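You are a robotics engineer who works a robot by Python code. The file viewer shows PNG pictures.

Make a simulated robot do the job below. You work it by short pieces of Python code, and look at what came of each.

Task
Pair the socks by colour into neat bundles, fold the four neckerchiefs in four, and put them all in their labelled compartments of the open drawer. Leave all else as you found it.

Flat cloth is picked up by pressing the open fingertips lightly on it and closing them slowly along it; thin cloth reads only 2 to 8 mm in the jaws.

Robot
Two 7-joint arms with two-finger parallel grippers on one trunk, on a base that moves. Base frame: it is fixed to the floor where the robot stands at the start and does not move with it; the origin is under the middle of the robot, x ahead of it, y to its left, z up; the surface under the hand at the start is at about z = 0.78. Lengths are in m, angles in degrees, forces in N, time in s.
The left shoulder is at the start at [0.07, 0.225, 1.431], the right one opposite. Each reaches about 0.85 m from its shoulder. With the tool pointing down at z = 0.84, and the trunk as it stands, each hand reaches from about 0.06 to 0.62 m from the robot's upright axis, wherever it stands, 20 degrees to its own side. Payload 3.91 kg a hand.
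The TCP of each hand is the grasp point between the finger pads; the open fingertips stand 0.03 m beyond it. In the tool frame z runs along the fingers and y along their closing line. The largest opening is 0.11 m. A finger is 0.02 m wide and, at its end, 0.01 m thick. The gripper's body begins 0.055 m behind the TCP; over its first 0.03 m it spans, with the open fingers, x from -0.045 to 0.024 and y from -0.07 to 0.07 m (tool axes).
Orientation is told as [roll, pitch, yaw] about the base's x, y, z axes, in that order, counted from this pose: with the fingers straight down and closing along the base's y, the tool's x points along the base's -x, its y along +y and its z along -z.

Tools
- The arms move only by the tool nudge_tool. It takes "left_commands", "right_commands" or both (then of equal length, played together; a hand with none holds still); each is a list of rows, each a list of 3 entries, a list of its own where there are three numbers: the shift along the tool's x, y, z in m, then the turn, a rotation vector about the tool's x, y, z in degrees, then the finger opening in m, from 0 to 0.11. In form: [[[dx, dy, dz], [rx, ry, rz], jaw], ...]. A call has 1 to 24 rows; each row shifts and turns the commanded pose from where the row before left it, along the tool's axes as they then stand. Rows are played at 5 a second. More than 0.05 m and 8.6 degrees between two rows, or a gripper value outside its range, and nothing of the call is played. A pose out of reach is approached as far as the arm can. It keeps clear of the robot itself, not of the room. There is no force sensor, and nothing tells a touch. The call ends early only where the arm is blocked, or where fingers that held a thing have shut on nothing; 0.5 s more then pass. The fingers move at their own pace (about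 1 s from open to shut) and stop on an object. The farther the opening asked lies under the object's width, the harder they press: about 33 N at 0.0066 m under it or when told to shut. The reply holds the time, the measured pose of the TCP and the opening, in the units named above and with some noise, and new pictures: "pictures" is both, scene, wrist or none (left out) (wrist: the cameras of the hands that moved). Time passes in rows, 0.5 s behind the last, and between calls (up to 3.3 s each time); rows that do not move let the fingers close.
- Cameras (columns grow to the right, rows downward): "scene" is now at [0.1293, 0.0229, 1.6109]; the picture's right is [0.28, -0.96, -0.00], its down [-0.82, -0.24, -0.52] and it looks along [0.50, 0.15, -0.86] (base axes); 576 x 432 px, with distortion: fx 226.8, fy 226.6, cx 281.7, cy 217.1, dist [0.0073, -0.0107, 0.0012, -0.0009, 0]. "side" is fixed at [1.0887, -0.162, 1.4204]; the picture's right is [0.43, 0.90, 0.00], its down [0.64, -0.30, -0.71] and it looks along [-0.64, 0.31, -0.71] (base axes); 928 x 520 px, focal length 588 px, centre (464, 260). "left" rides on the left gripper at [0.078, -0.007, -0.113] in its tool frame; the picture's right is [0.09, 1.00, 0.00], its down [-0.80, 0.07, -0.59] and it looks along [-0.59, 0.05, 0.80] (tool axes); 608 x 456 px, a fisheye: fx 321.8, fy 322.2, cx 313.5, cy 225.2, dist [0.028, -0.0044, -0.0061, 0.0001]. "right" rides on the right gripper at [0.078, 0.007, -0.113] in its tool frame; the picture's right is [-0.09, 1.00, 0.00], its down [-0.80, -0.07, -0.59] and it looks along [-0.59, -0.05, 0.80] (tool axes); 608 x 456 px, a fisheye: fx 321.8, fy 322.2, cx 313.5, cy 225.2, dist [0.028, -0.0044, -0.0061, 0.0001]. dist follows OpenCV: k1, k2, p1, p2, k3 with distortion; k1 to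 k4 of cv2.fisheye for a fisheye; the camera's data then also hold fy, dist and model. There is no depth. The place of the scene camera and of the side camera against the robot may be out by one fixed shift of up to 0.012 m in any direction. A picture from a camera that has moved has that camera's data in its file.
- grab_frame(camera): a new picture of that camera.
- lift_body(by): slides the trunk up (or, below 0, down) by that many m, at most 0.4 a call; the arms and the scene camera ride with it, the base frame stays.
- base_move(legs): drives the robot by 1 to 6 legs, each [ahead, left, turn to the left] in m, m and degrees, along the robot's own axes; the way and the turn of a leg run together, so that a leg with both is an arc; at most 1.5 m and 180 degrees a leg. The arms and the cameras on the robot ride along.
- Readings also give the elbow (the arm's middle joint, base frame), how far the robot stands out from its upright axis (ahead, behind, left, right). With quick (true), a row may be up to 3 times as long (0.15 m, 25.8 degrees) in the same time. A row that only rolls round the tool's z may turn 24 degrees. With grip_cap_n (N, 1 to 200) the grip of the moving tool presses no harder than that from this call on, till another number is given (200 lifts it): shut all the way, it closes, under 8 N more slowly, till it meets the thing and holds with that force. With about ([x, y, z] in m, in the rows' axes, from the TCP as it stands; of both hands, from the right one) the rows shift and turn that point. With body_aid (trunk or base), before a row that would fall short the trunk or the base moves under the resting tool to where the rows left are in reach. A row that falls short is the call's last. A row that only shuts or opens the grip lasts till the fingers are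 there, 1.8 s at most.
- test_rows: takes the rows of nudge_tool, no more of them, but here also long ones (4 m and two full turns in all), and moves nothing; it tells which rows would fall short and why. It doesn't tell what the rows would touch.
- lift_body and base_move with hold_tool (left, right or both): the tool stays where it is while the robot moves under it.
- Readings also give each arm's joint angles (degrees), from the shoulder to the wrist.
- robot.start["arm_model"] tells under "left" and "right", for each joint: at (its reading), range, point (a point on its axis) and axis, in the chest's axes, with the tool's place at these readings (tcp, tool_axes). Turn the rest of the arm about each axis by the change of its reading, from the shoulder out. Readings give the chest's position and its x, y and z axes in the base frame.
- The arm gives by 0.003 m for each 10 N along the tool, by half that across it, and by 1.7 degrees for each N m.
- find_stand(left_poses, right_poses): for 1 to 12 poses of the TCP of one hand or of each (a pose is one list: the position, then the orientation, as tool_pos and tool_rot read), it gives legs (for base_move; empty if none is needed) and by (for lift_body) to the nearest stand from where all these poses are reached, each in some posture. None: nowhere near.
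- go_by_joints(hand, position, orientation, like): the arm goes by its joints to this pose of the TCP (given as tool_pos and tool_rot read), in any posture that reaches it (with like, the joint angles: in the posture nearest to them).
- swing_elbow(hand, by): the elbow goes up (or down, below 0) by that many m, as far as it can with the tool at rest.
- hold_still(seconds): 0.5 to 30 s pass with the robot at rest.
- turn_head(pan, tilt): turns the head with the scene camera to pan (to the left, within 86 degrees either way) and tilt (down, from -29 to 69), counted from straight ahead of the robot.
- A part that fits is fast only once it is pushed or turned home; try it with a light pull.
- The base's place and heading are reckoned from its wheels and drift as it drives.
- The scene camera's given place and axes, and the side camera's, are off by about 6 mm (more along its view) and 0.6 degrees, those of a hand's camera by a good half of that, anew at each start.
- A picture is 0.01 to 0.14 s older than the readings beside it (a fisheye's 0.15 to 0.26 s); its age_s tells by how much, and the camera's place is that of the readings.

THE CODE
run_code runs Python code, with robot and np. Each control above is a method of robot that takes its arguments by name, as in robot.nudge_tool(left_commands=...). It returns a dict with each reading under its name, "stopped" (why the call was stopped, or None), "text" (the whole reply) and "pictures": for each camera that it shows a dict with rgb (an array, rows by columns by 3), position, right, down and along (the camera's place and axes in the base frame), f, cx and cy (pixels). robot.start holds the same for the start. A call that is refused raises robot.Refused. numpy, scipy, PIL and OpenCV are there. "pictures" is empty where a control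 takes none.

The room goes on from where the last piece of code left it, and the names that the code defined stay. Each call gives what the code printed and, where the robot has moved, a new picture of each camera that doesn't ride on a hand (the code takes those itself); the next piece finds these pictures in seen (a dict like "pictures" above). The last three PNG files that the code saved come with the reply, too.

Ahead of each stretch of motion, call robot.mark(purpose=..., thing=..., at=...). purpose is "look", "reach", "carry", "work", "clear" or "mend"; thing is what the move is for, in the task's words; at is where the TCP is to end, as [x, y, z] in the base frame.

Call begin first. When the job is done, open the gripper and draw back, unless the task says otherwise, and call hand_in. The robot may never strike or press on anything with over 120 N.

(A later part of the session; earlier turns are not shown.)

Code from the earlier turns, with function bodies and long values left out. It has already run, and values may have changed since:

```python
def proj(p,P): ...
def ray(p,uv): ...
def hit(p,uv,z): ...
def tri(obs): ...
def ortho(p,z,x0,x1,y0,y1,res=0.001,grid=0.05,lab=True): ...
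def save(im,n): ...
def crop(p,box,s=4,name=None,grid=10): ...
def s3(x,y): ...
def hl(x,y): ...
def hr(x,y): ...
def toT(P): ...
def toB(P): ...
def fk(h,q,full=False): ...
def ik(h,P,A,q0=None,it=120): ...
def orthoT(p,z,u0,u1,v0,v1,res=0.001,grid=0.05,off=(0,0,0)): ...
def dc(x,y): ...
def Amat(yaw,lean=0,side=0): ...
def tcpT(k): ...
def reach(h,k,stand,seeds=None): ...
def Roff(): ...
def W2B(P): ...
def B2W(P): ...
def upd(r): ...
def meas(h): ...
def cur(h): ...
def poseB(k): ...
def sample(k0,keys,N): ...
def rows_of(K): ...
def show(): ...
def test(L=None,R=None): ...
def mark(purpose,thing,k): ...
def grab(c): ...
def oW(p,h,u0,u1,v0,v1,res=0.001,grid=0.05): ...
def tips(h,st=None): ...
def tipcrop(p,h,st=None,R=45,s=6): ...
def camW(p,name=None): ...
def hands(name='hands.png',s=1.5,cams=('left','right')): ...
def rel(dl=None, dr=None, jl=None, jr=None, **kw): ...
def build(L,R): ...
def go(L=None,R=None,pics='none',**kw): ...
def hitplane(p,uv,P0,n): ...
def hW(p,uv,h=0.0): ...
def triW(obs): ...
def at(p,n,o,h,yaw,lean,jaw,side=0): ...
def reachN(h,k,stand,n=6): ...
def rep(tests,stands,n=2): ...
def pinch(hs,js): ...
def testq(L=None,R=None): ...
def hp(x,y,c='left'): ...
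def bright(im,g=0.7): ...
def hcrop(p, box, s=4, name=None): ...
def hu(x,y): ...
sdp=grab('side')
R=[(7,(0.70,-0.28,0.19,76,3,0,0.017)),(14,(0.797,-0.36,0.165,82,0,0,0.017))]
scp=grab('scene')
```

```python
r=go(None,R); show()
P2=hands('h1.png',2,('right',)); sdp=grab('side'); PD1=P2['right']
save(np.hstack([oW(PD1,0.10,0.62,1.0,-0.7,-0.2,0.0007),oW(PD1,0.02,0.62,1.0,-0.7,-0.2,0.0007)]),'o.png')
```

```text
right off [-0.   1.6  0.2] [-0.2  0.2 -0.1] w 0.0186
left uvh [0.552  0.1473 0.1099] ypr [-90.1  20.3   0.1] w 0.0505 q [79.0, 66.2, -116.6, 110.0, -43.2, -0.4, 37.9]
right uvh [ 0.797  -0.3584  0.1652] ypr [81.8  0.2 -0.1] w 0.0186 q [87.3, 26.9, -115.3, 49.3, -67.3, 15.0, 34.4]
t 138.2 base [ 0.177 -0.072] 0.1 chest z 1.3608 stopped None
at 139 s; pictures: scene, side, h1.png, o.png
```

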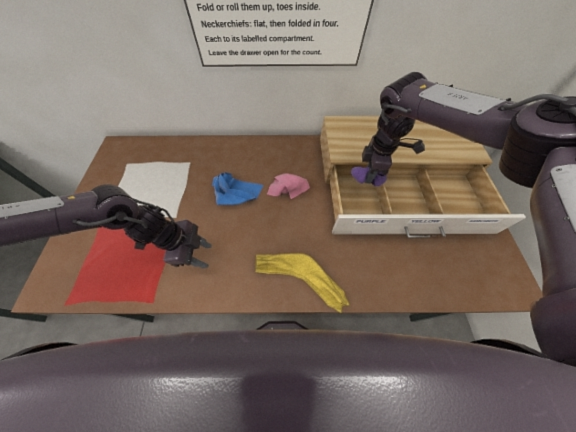

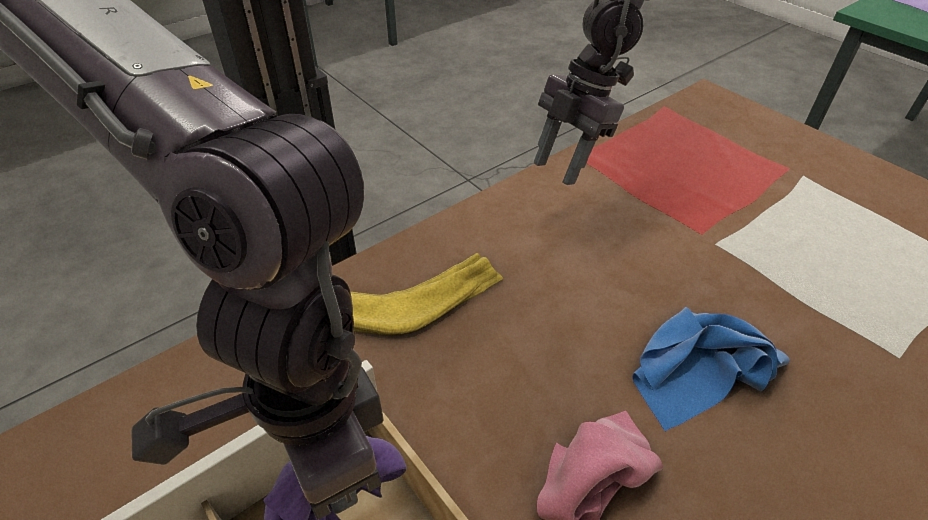

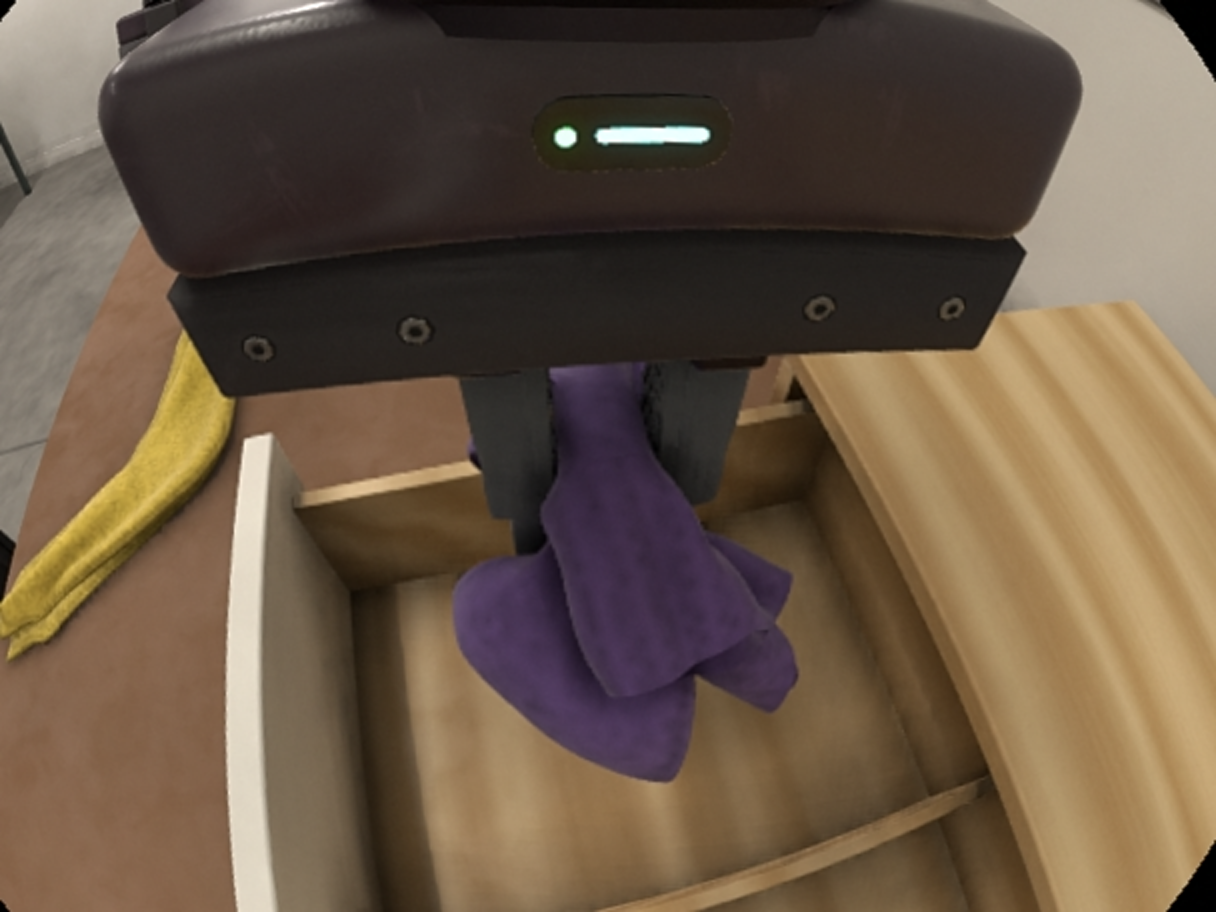

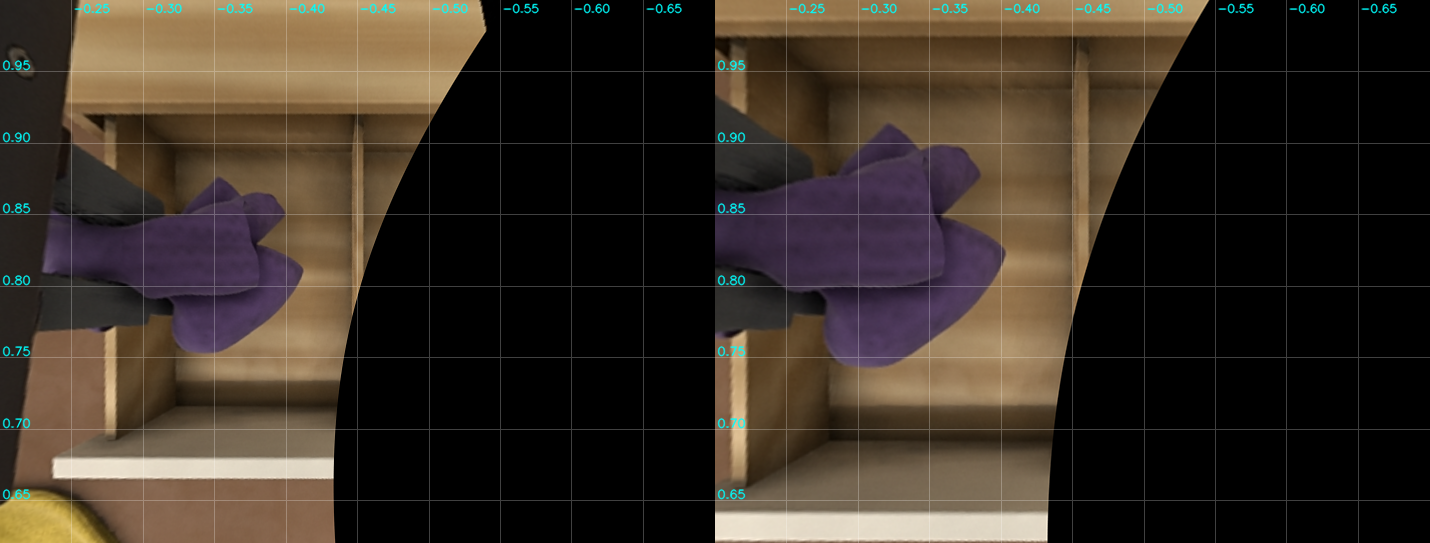

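```python
R=[(11,(0.799,-0.361,0.028,82,0,0,0.017))]
r=go(None,R)
mark('clear','purple bundle',(0.78,-0.35,0.165,82,0,0))
R=[(1,(0.799,-0.361,0.028,82,0,0,0.05)),(4,(0.799,-0.361,0.031,82,0,0,0.11)),(14,(0.79,-0.355,0.165,78,0,0,0.11))]
r=go(None,R,grip_cap_n=200); show()
P2=hands('h1.png',2,('right',))
```

```text
right off [ 0.6 -0.3  0.3] [ 0.2 -0.3  0. ] w 0.0186
   right off [-0.5 -0.5  0.2] [0.3 0.1 0.1] w 0.1098
left uvh [0.5521 0.147  0.11  ] ypr [-90.1  20.3   0.1] w 0.0505 q [78.9, 66.0, -116.6, 109.9, -43.1, -0.4, 37.9]
right uvh [ 0.7895 -0.3555  0.1652] ypr [78.3  0.1  0.1] w 0.1098 q [89.1, 27.8, -118.8, 53.5, -65.2, 16.3, 41.4]
t 148.9 base [ 0.177 -0.072] 0.1 chest z 1.3619 stopped None
at 149 s; pictures: scene, side, h1.png
```

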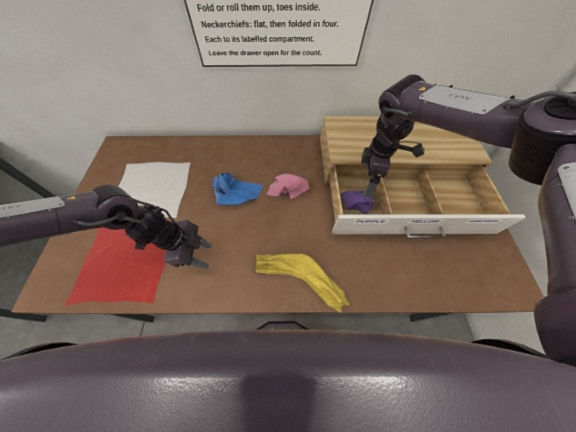

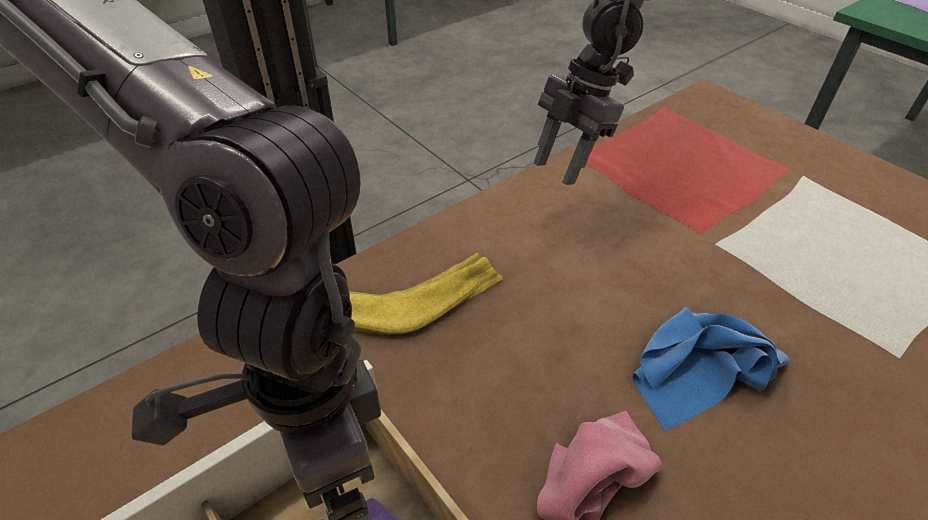

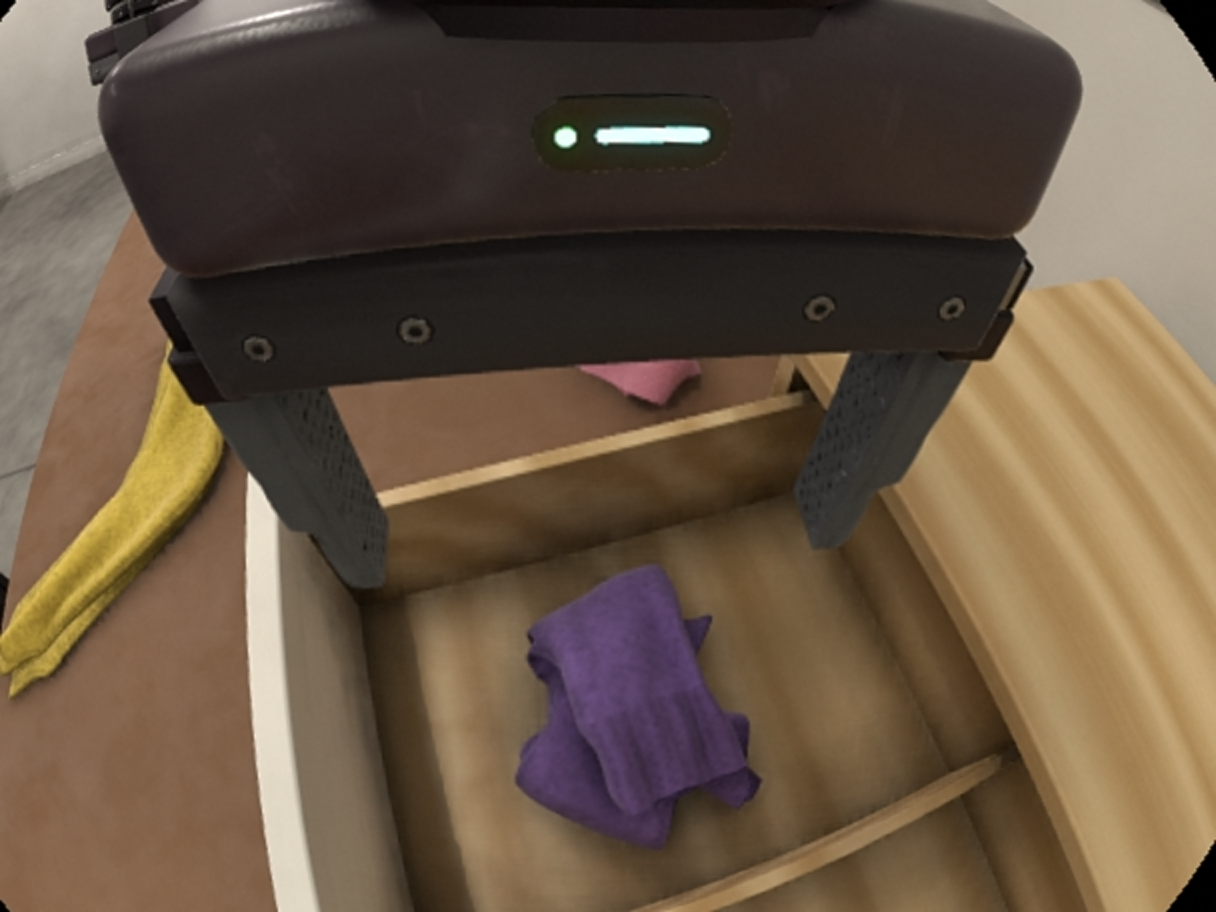

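```python
R=[(7,(0.62,-0.305,0.165,64,10,0,0.07)),(13,(0.495,-0.26,0.10,50,30,0,0.058)),(19,(0.452,-0.240,0.032,42,44,0,0.058))]
print(testq(None,R))
mark('reach','yellow pair',(0.452,-0.240,0.005,42,44,0))
r=go(None,R); show()
P2=hands('h1.png'); sdp=grab('side'); scp=grab('scene')
save(np.hstack([bright(oW(sdp,0.006,0.39,0.63,-0.32,0.05,0.0005,0.02)),bright(oW(scp,0.006,0.39,0.63,-0.32,0.05,0.0005,0.02))]),'o.png')
```

```text
every row is in reach
   right off [ 0.4  1.2 -0.8] [-0.1 -0.2 -0. ] w 0.0578
left uvh [0.5519 0.1466 0.1101] ypr [-90.1  20.3   0.1] w 0.0505 q [78.8, 65.7, -116.6, 109.4, -43.1, -0.2, 37.9]
right uvh [ 0.4524 -0.2388  0.0312] ypr [41.9 43.8 -0. ] w 0.0578 q [36.4, 64.9, -124.3, 110.9, 34.9, -14.9, 45.7]
t 153.6 base [ 0.177 -0.072] 0.1 chest z 1.3621 stopped None
at 154 s; pictures: scene, side, h1.png, o.png
```

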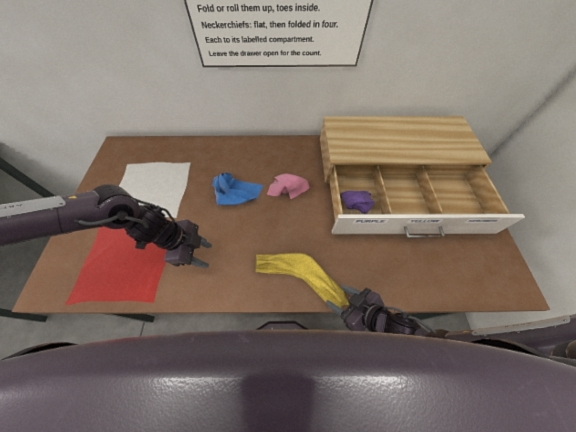

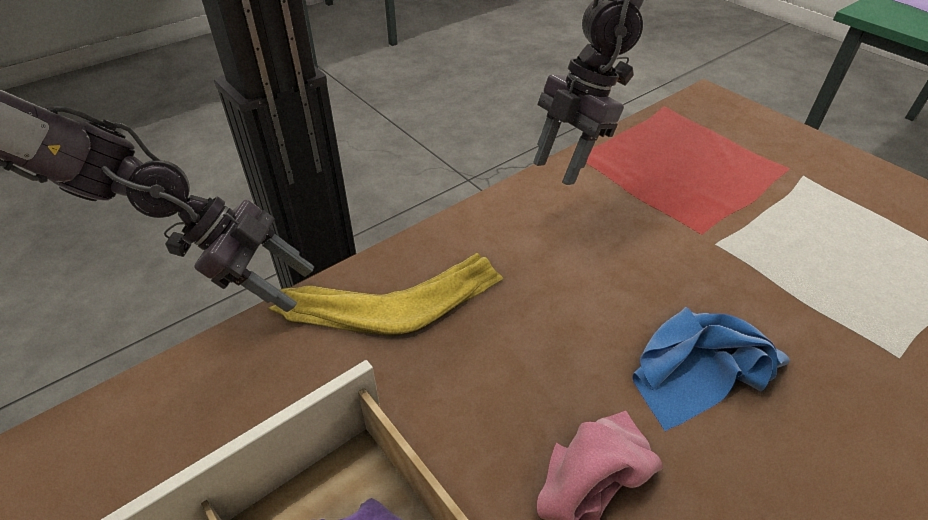

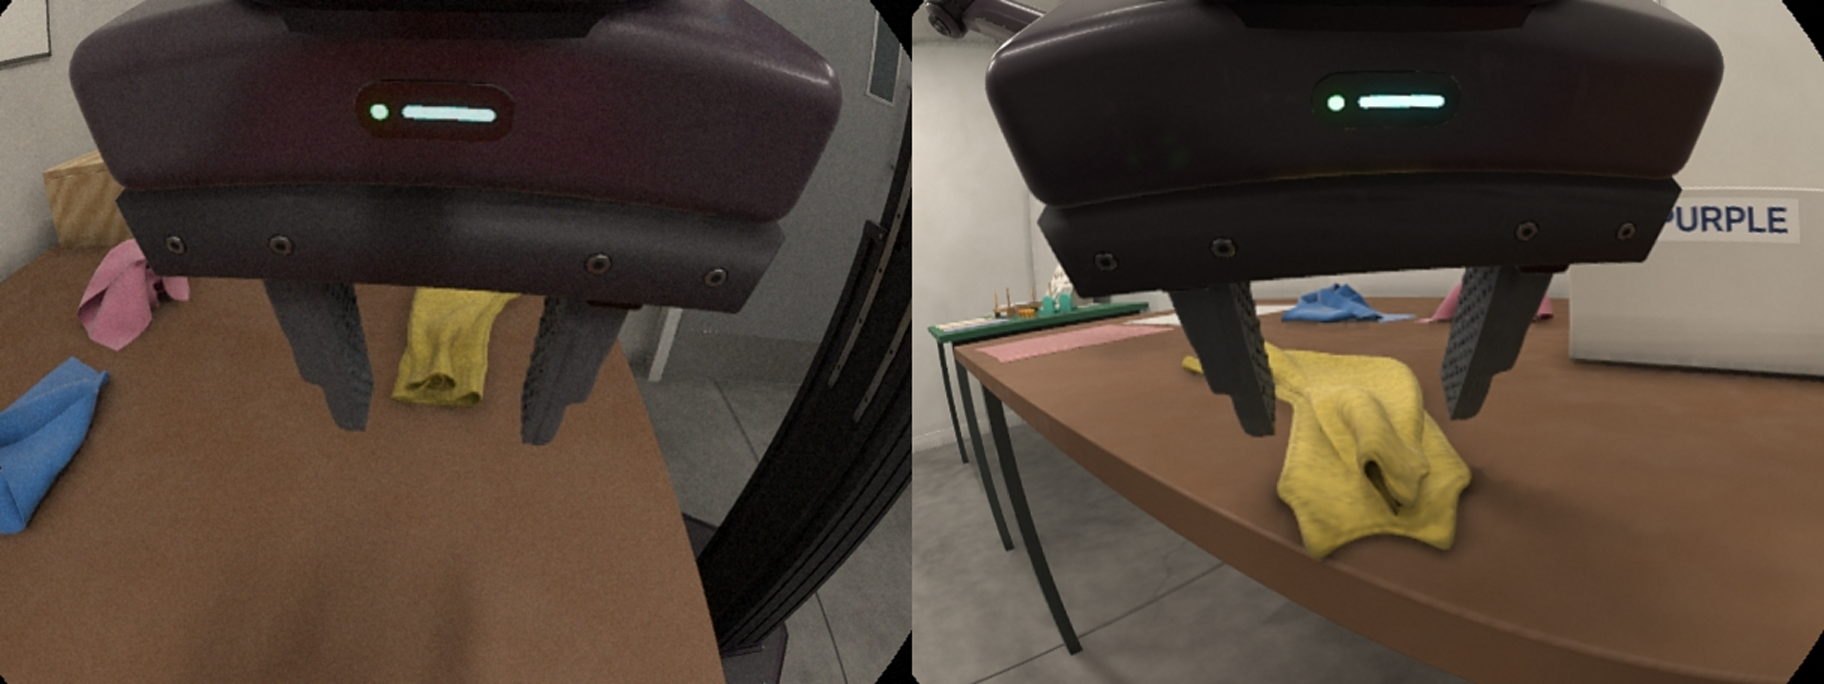

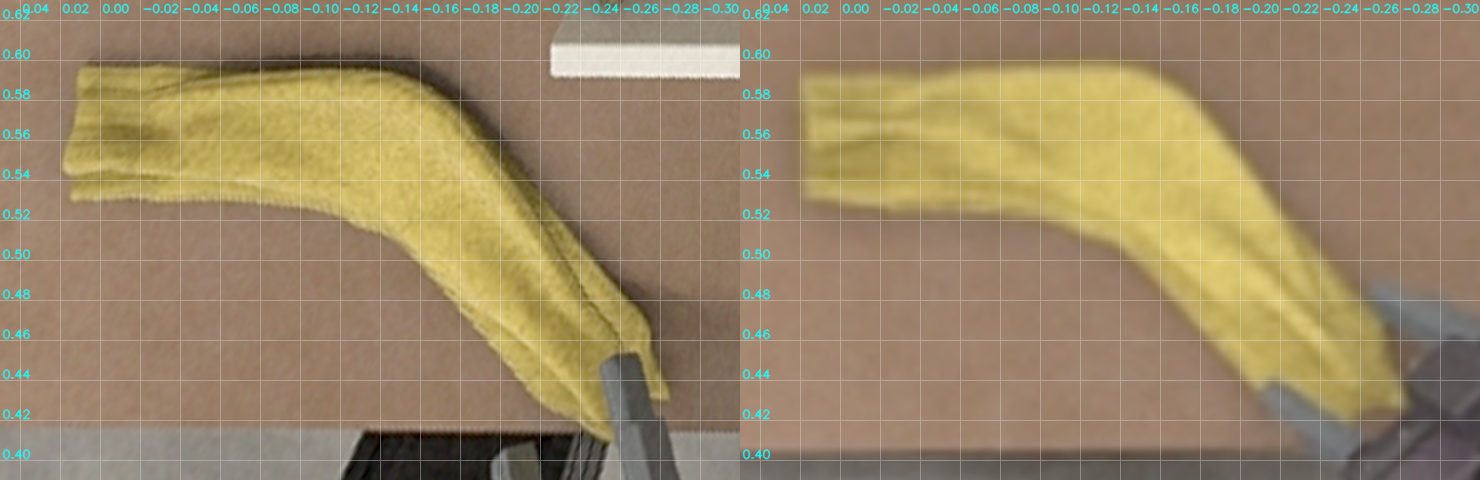

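```python
show()
print('lower toe wide points',hW(P2['right'],[hp(1278,488,'right'),hp(1471,475,'right')],0.002))
print('lower toe horns',hW(P2['right'],[hp(1315,560,'right'),hp(1450,549,'right')],0.002))
c=cur('right')
if abs(c[0]-0.452)<0.01 and abs(c[2]-0.031)<0.005:
    R=[(5,(0.454,-0.239,0.006,41,44,0,0.058))]
    r=go(None,R)
    pinch('r',[0.042,0.026,0.012,0]); show()
P2=hands('h1.png')
```

```text
left uvh [0.5519 0.1466 0.1101] ypr [-90.1  20.3   0.1] w 0.0505 q [78.8, 65.7, -116.6, 109.4, -43.1, -0.2, 37.9]
right uvh [ 0.4524 -0.2388  0.0312] ypr [41.9 43.8 -0. ] w 0.0578 q [36.4, 64.9, -124.3, 110.9, 34.9, -14.9, 45.7]
t 153.6 base [ 0.177 -0.072] 0.1 chest z 1.3621 stopped None
lower toe wide points [[ 0.4365 -0.2144]
 [ 0.4807 -0.2692]]
lower toe horns [[ 0.4108 -0.256 ]
 [ 0.4347 -0.2846]]
   right off [0.  0.6 2.3] [-0.1  0.6  0. ] w 0.0578
pinch 0.0505 0.0064 3.2
left uvh [0.5518 0.1469 0.1101] ypr [-90.1  20.3   0.1] w 0.0505 q [78.8, 65.7, -116.6, 109.4, -43.1, -0.2, 37.9]
right uvh [ 0.4552 -0.2385  0.0085] ypr [40.9 44.5 -0.3] w 0.0064 q [33.1, 60.8, -122.8, 105.1, 37.5, -14.2, 47.5]
t 158.0 base [ 0.177 -0.072] 0.1 chest z 1.3622 stopped None
at 158 s; pictures: scene, side, h1.png
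```

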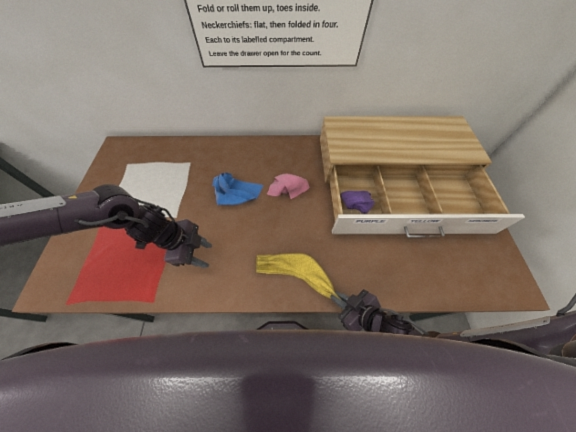

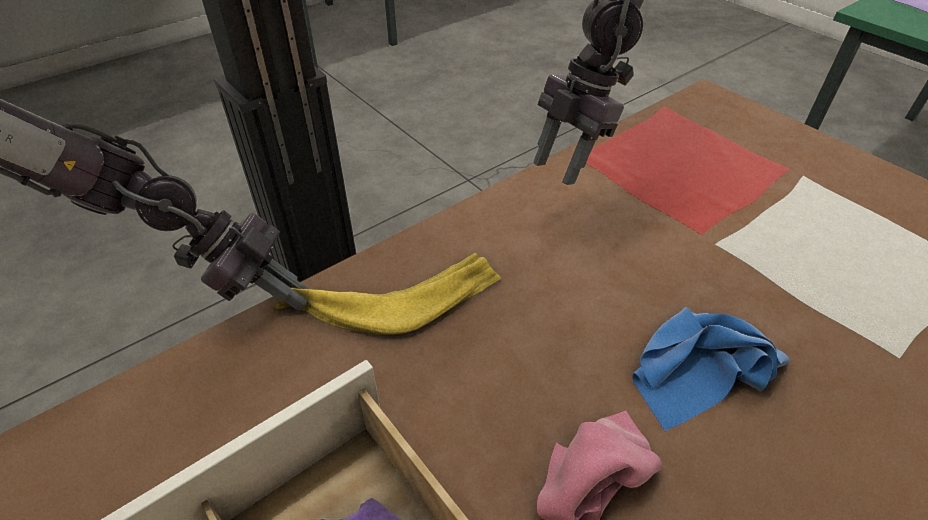

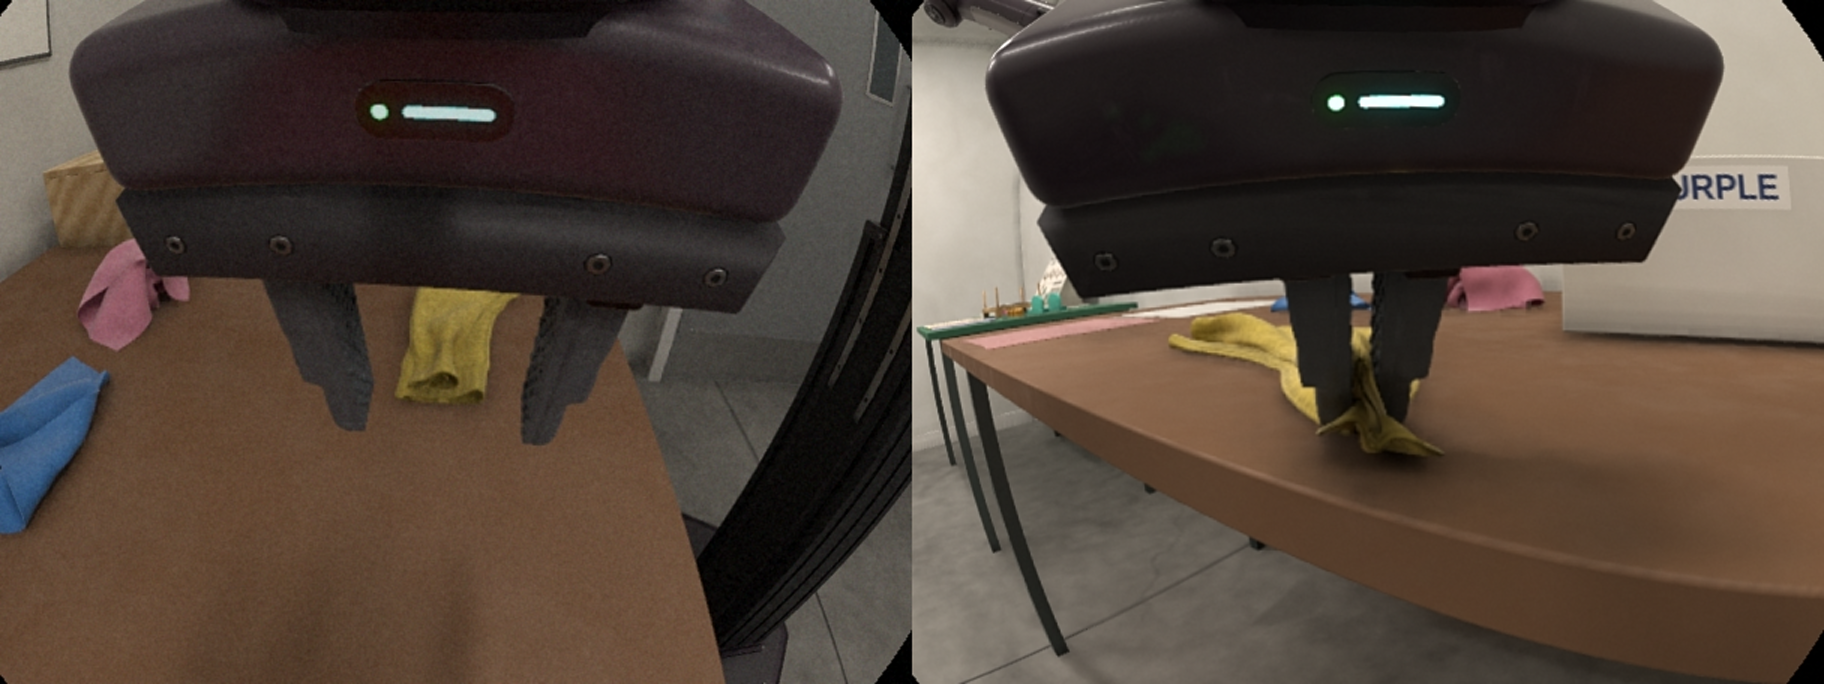

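```python
ok=None
for lean in (-46,-42,-38,-34,-30,-26):
    R=[(4,(0.461,-0.232,0.034,44,28,0,0)),(9,(0.480,-0.211,0.056,52,3,0,0)),(14,(0.500,-0.187,0.053,61,lean*0.52,0,0)),(20,(0.511,-0.169,0.029,68,lean,0,0))]
    t=testq(None,R); print(lean,t[:90])
    if t.startswith('every'): ok=R; break
if ok:
    mark('work','yellow pair',R[-1][1])
    r=go(None,R); show()
    P2=hands('h1.png'); sdp=grab('side')
    save(bright(crop(sdp,(300,235,510,355),5)),'c.png')
```

```text
-46 right hand would fall short: row 18, 19 (row 18: the arm would meet the robot's body; shor
-42 right hand would fall short: row 19 (row 19: the arm would meet the robot's body; short by
-38 every row is in reach
   right off [-0.8 -0.5 -1. ] [ 0.3 -0.3  0.2] w 0.0062
left uvh [0.552  0.1475 0.1099] ypr [-90.1  20.3   0.1] w 0.0505 q [78.9, 65.8, -116.6, 109.8, -43.2, -0.4, 38.1]
right uvh [ 0.5102 -0.1695  0.028 ] ypr [ 68.3 -38.3   0.2] w 0.0062 q [67.0, -16.3, -135.5, 54.6, -83.9, 9.1, 98.9]
t 163.3 base [ 0.177 -0.072] 0.1 chest z 1.3617 stopped None
at 164 s; pictures: scene, side, h1.png, c.png
```

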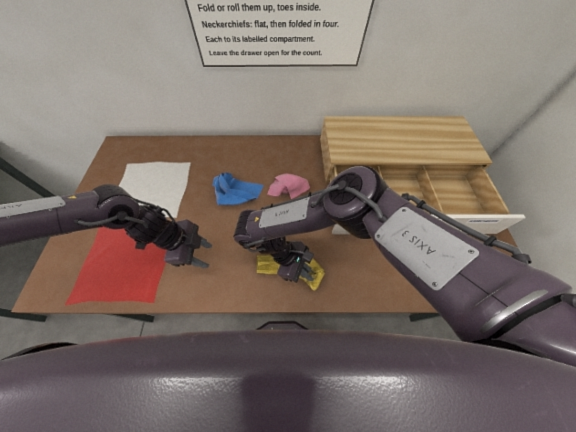

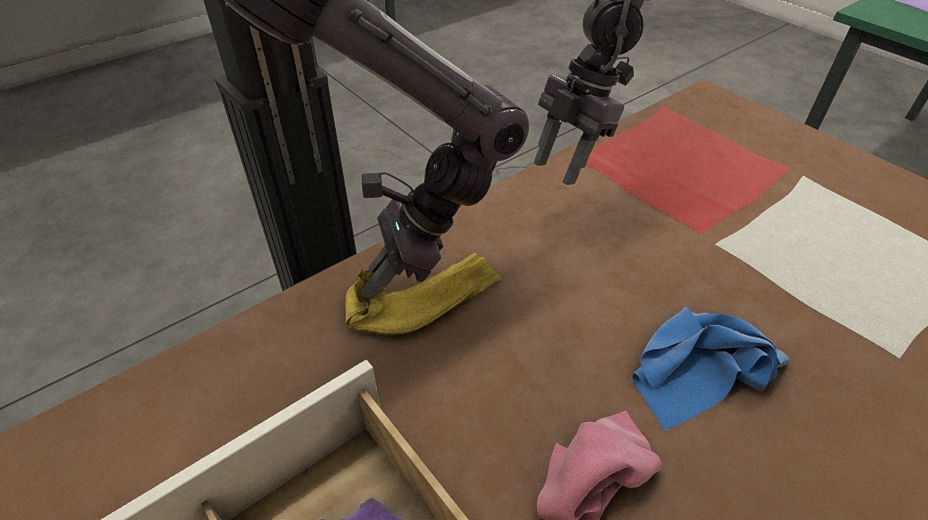

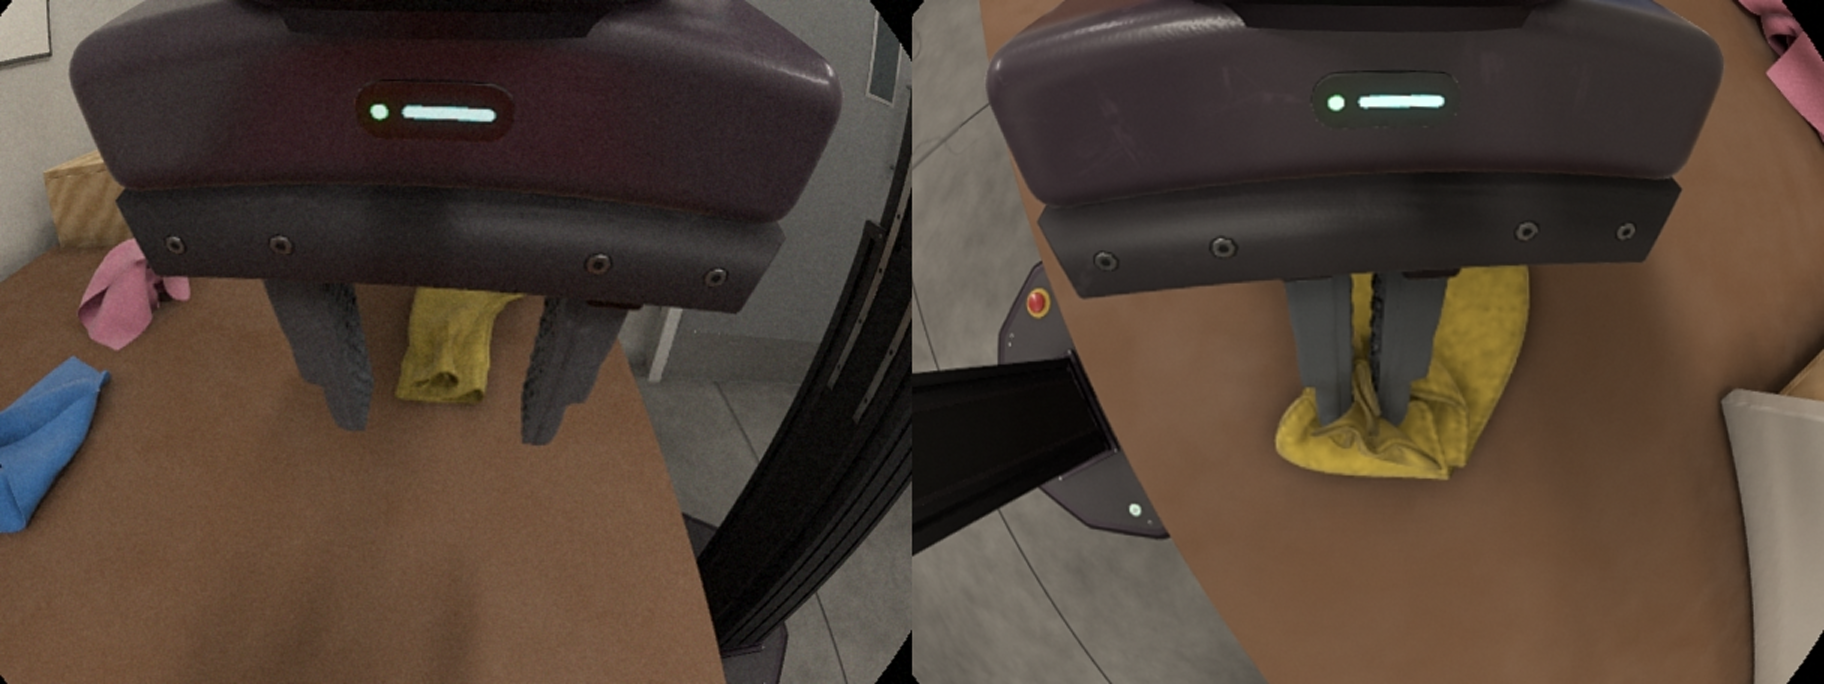

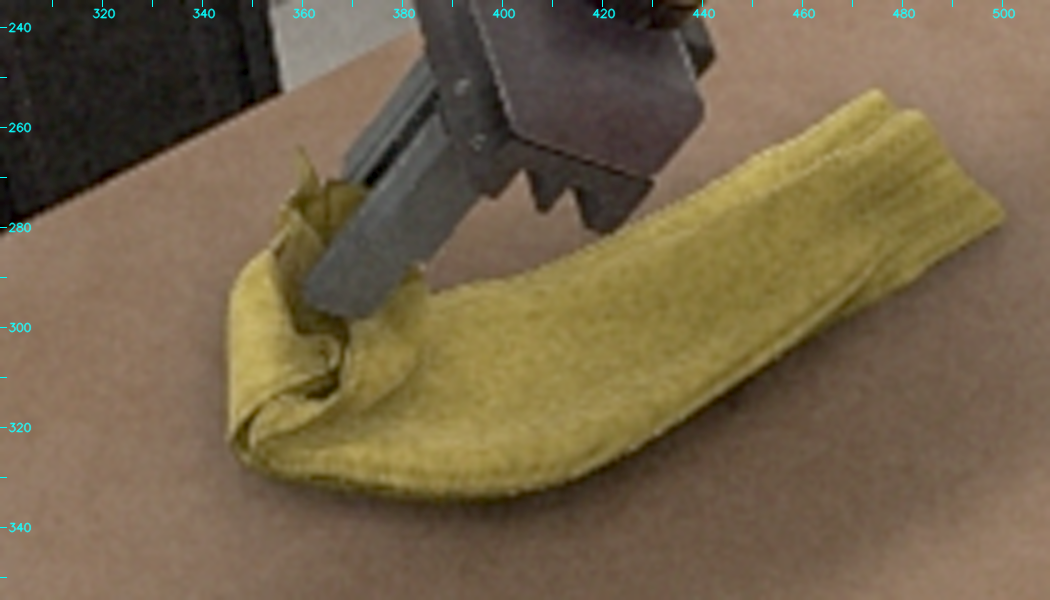

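```python
R=[(3,(0.520,-0.167,0.026,58,-34,0,0)),(4,(0.521,-0.166,0.026,58,-33,0,0.025)),(8,(0.525,-0.161,0.031,58,-28,0,0.09)),(15,(0.515,-0.175,0.085,60,2,0,0.09))]
t=testq(None,R); print(t)
if t.startswith('every'):
    mark('clear','yellow pair',R[-1][1])
    r=go(None,R); show()
    P2=hands('h1.png'); sdp=grab('side')
    save(np.hstack([bright(oW(P2['right'],0.015,0.44,0.64,-0.26,0.05,0.0004,0.02)),bright(oW(sdp,0.015,0.44,0.64,-0.26,0.05,0.0004,0.02))]),'o.png')
```

```text
every row is in reach
   right off [-0.4 -0.5  0.3] [-0.1 -0.2  0. ] w 0.0903
left uvh [0.5521 0.1476 0.1098] ypr [-90.1  20.3   0.1] w 0.0505 q [78.9, 66.0, -116.6, 109.8, -43.2, -0.3, 37.9]
right uvh [ 0.5146 -0.1755  0.0853] ypr [59.9  1.8  0. ] w 0.0903 q [83.2, 28.7, -125.2, 111.2, -53.3, -19.5, 108.2]
t 167.4 base [ 0.177 -0.072] 0.1 chest z 1.3611 stopped None
at 167 s; pictures: scene, side, h1.png, o.png
```

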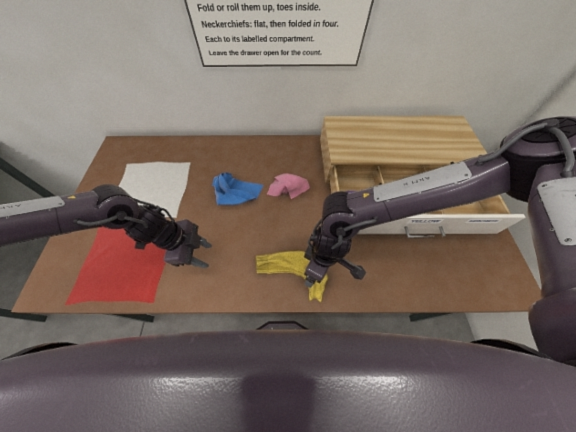

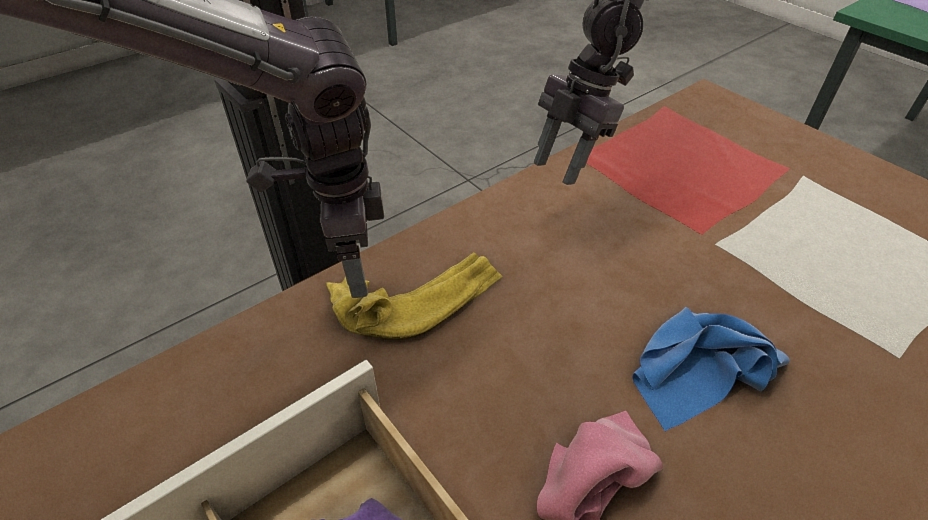

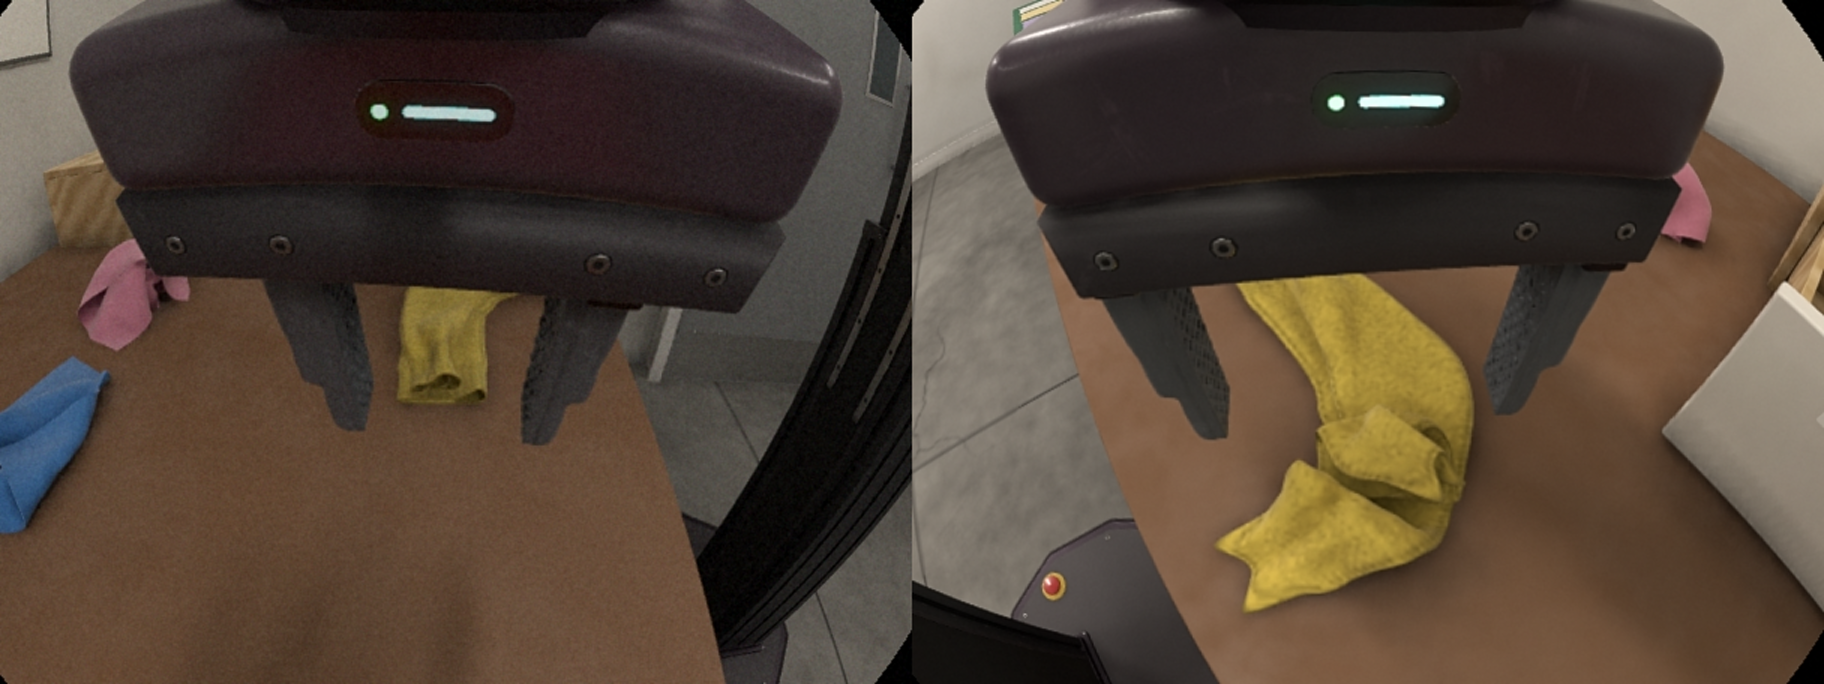

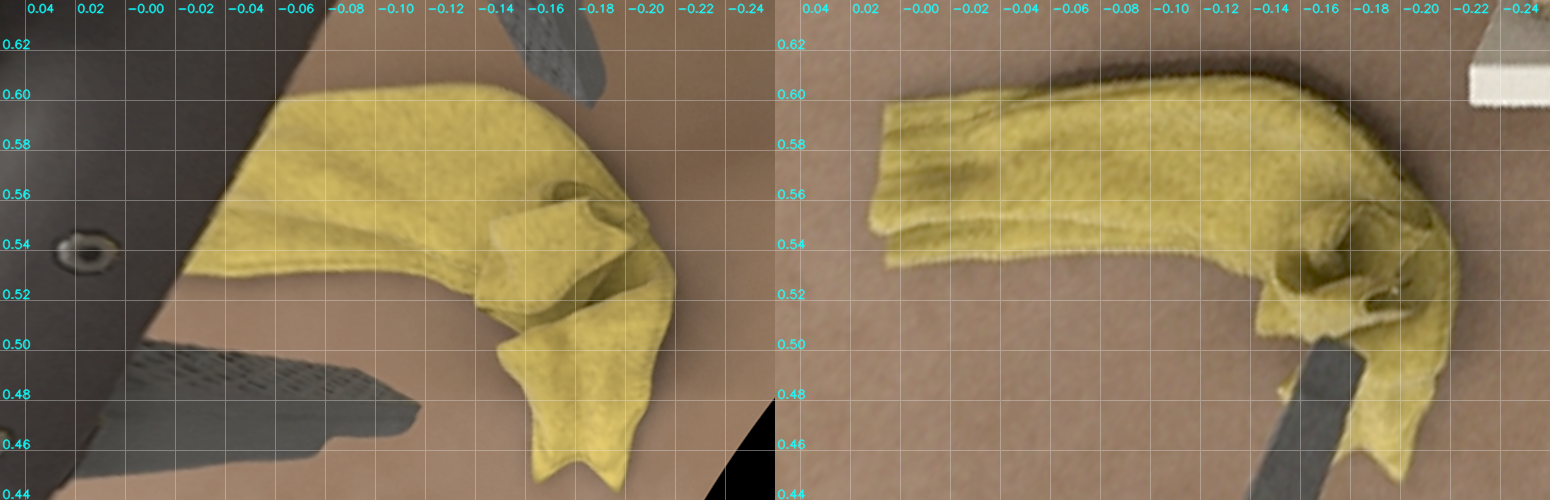

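```python
a_=hcrop(P2['right'],(190,250,390,420),5); b_=bright(crop(sdp,(315,260,415,345),10))
save(np.hstack([a_,b_]),'c.png')
```

```text
at 167 s; pictures: c.png
```

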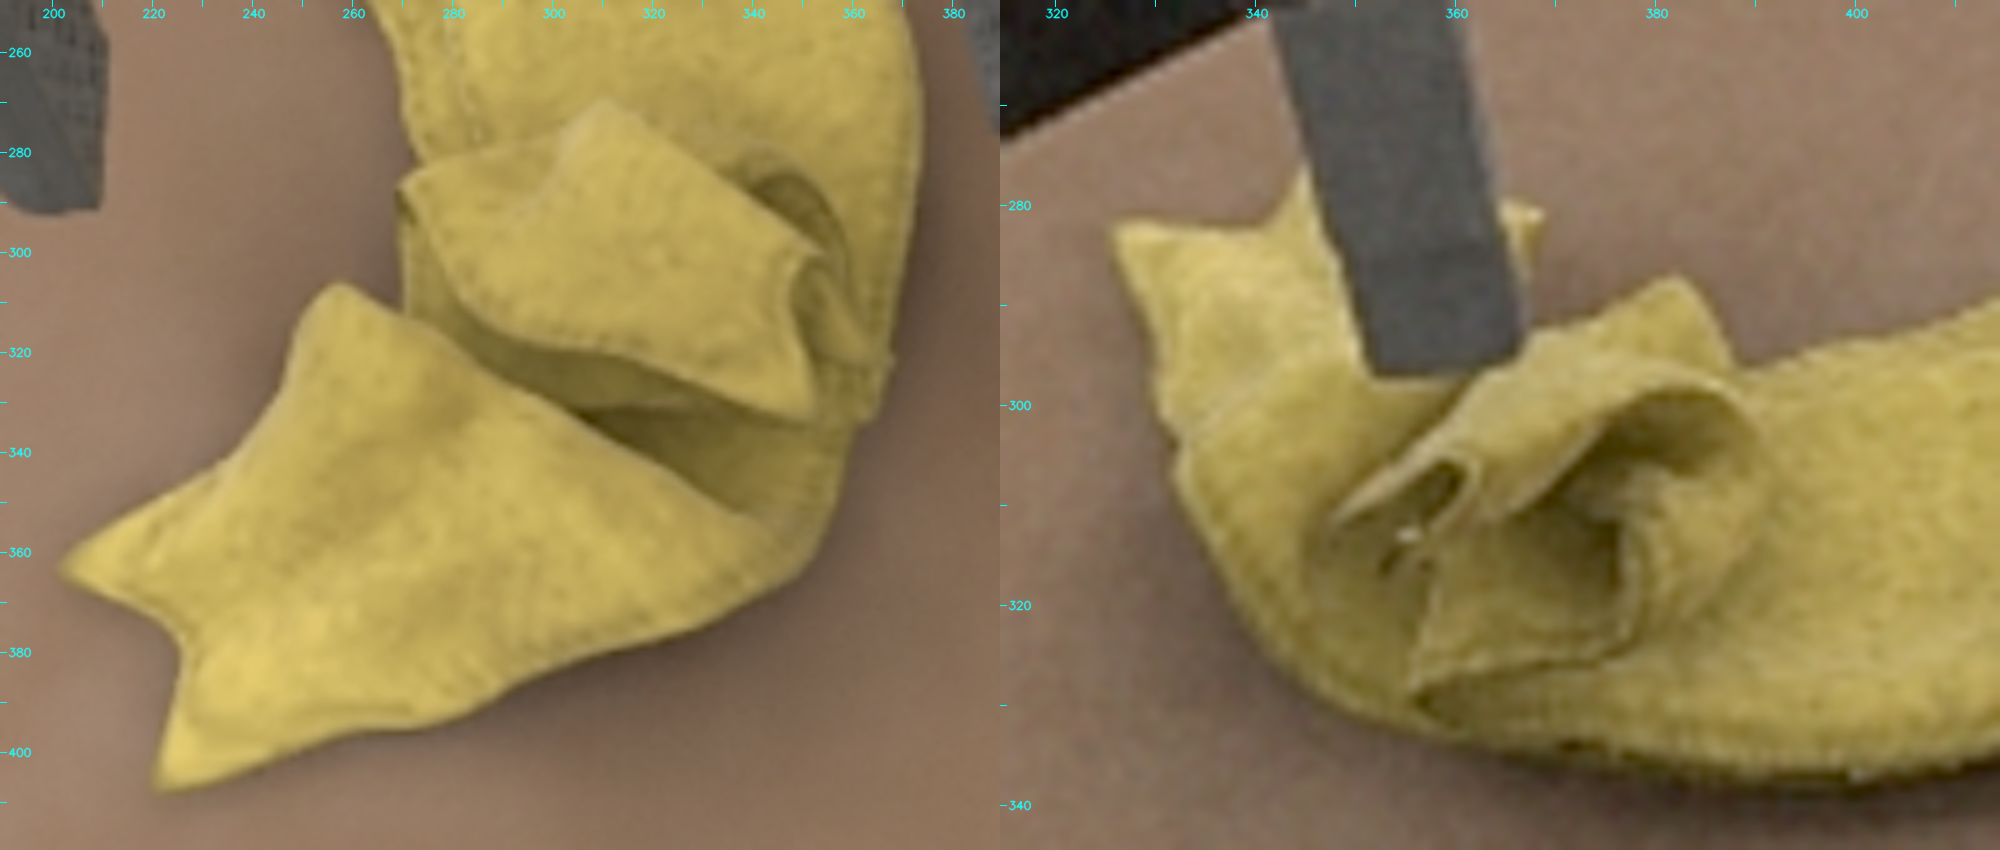

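```python
for nme,a_,b_ in [('upper horn',(347,312),(352,333)),('top',(381,298),(311,270)),('fold corner',(356,329),(368,322)),('inner corner',(382,287),(269,287)),('lower horn',(326,282),(221,408)),('bump',(368,281),(257,306))]:
    print(nme,triW([(sdp,a_),(P2['right'],hu(*b_))]))
R=[(4,(0.522,-0.222,0.07,66,3,0,0.03)),(6,(0.523,-0.228,0.045,68,3,0,0.014)),(8,(0.524,-0.224,0.022,68,3,0,0.014)),(13,(0.534,-0.175,0.022,68,0,0,0.014)),(19,(0.553,-0.112,0.022,68,-3,0,0.014)),(24,(0.54,-0.125,0.08,60,3,0,0.03))]
t=testq(None,R); print(t)
mark('mend','yellow pair',R[4][1])
r=go(None,R)
P2=hands('h1.png'); sdp=grab('side')
save(np.hstack([bright(oW(P2['right'],0.012,0.42,0.64,-0.26,0.05,0.0004,0.02)),bright(oW(sdp,0.012,0.42,0.64,-0.26,0.05,0.0004,0.02))]),'o.png')
```

```text
upper horn (array([ 0.5345, -0.2112,  0.0391]), [0.0025, 0.0025])
top (array([ 0.5413, -0.1615,  0.0393]), [0.0035, 0.0035])
fold corner (array([ 0.554 , -0.2102,  0.0228]), [0.004, 0.004])
inner corner (array([ 0.5146, -0.1462,  0.0252]), [0.0007, 0.0007])
lower horn (array([ 0.4425, -0.1974,  0.0098]), [0.0011, 0.0011])
bump (array([ 0.4986, -0.1579,  0.0327]), [0.0012, 0.0012])
every row is in reach
   right off [-0.1  0.1  1. ] [0.3 0.5 0. ] w 0.03
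at 173 s; pictures: scene, side, h1.png, o.png
```

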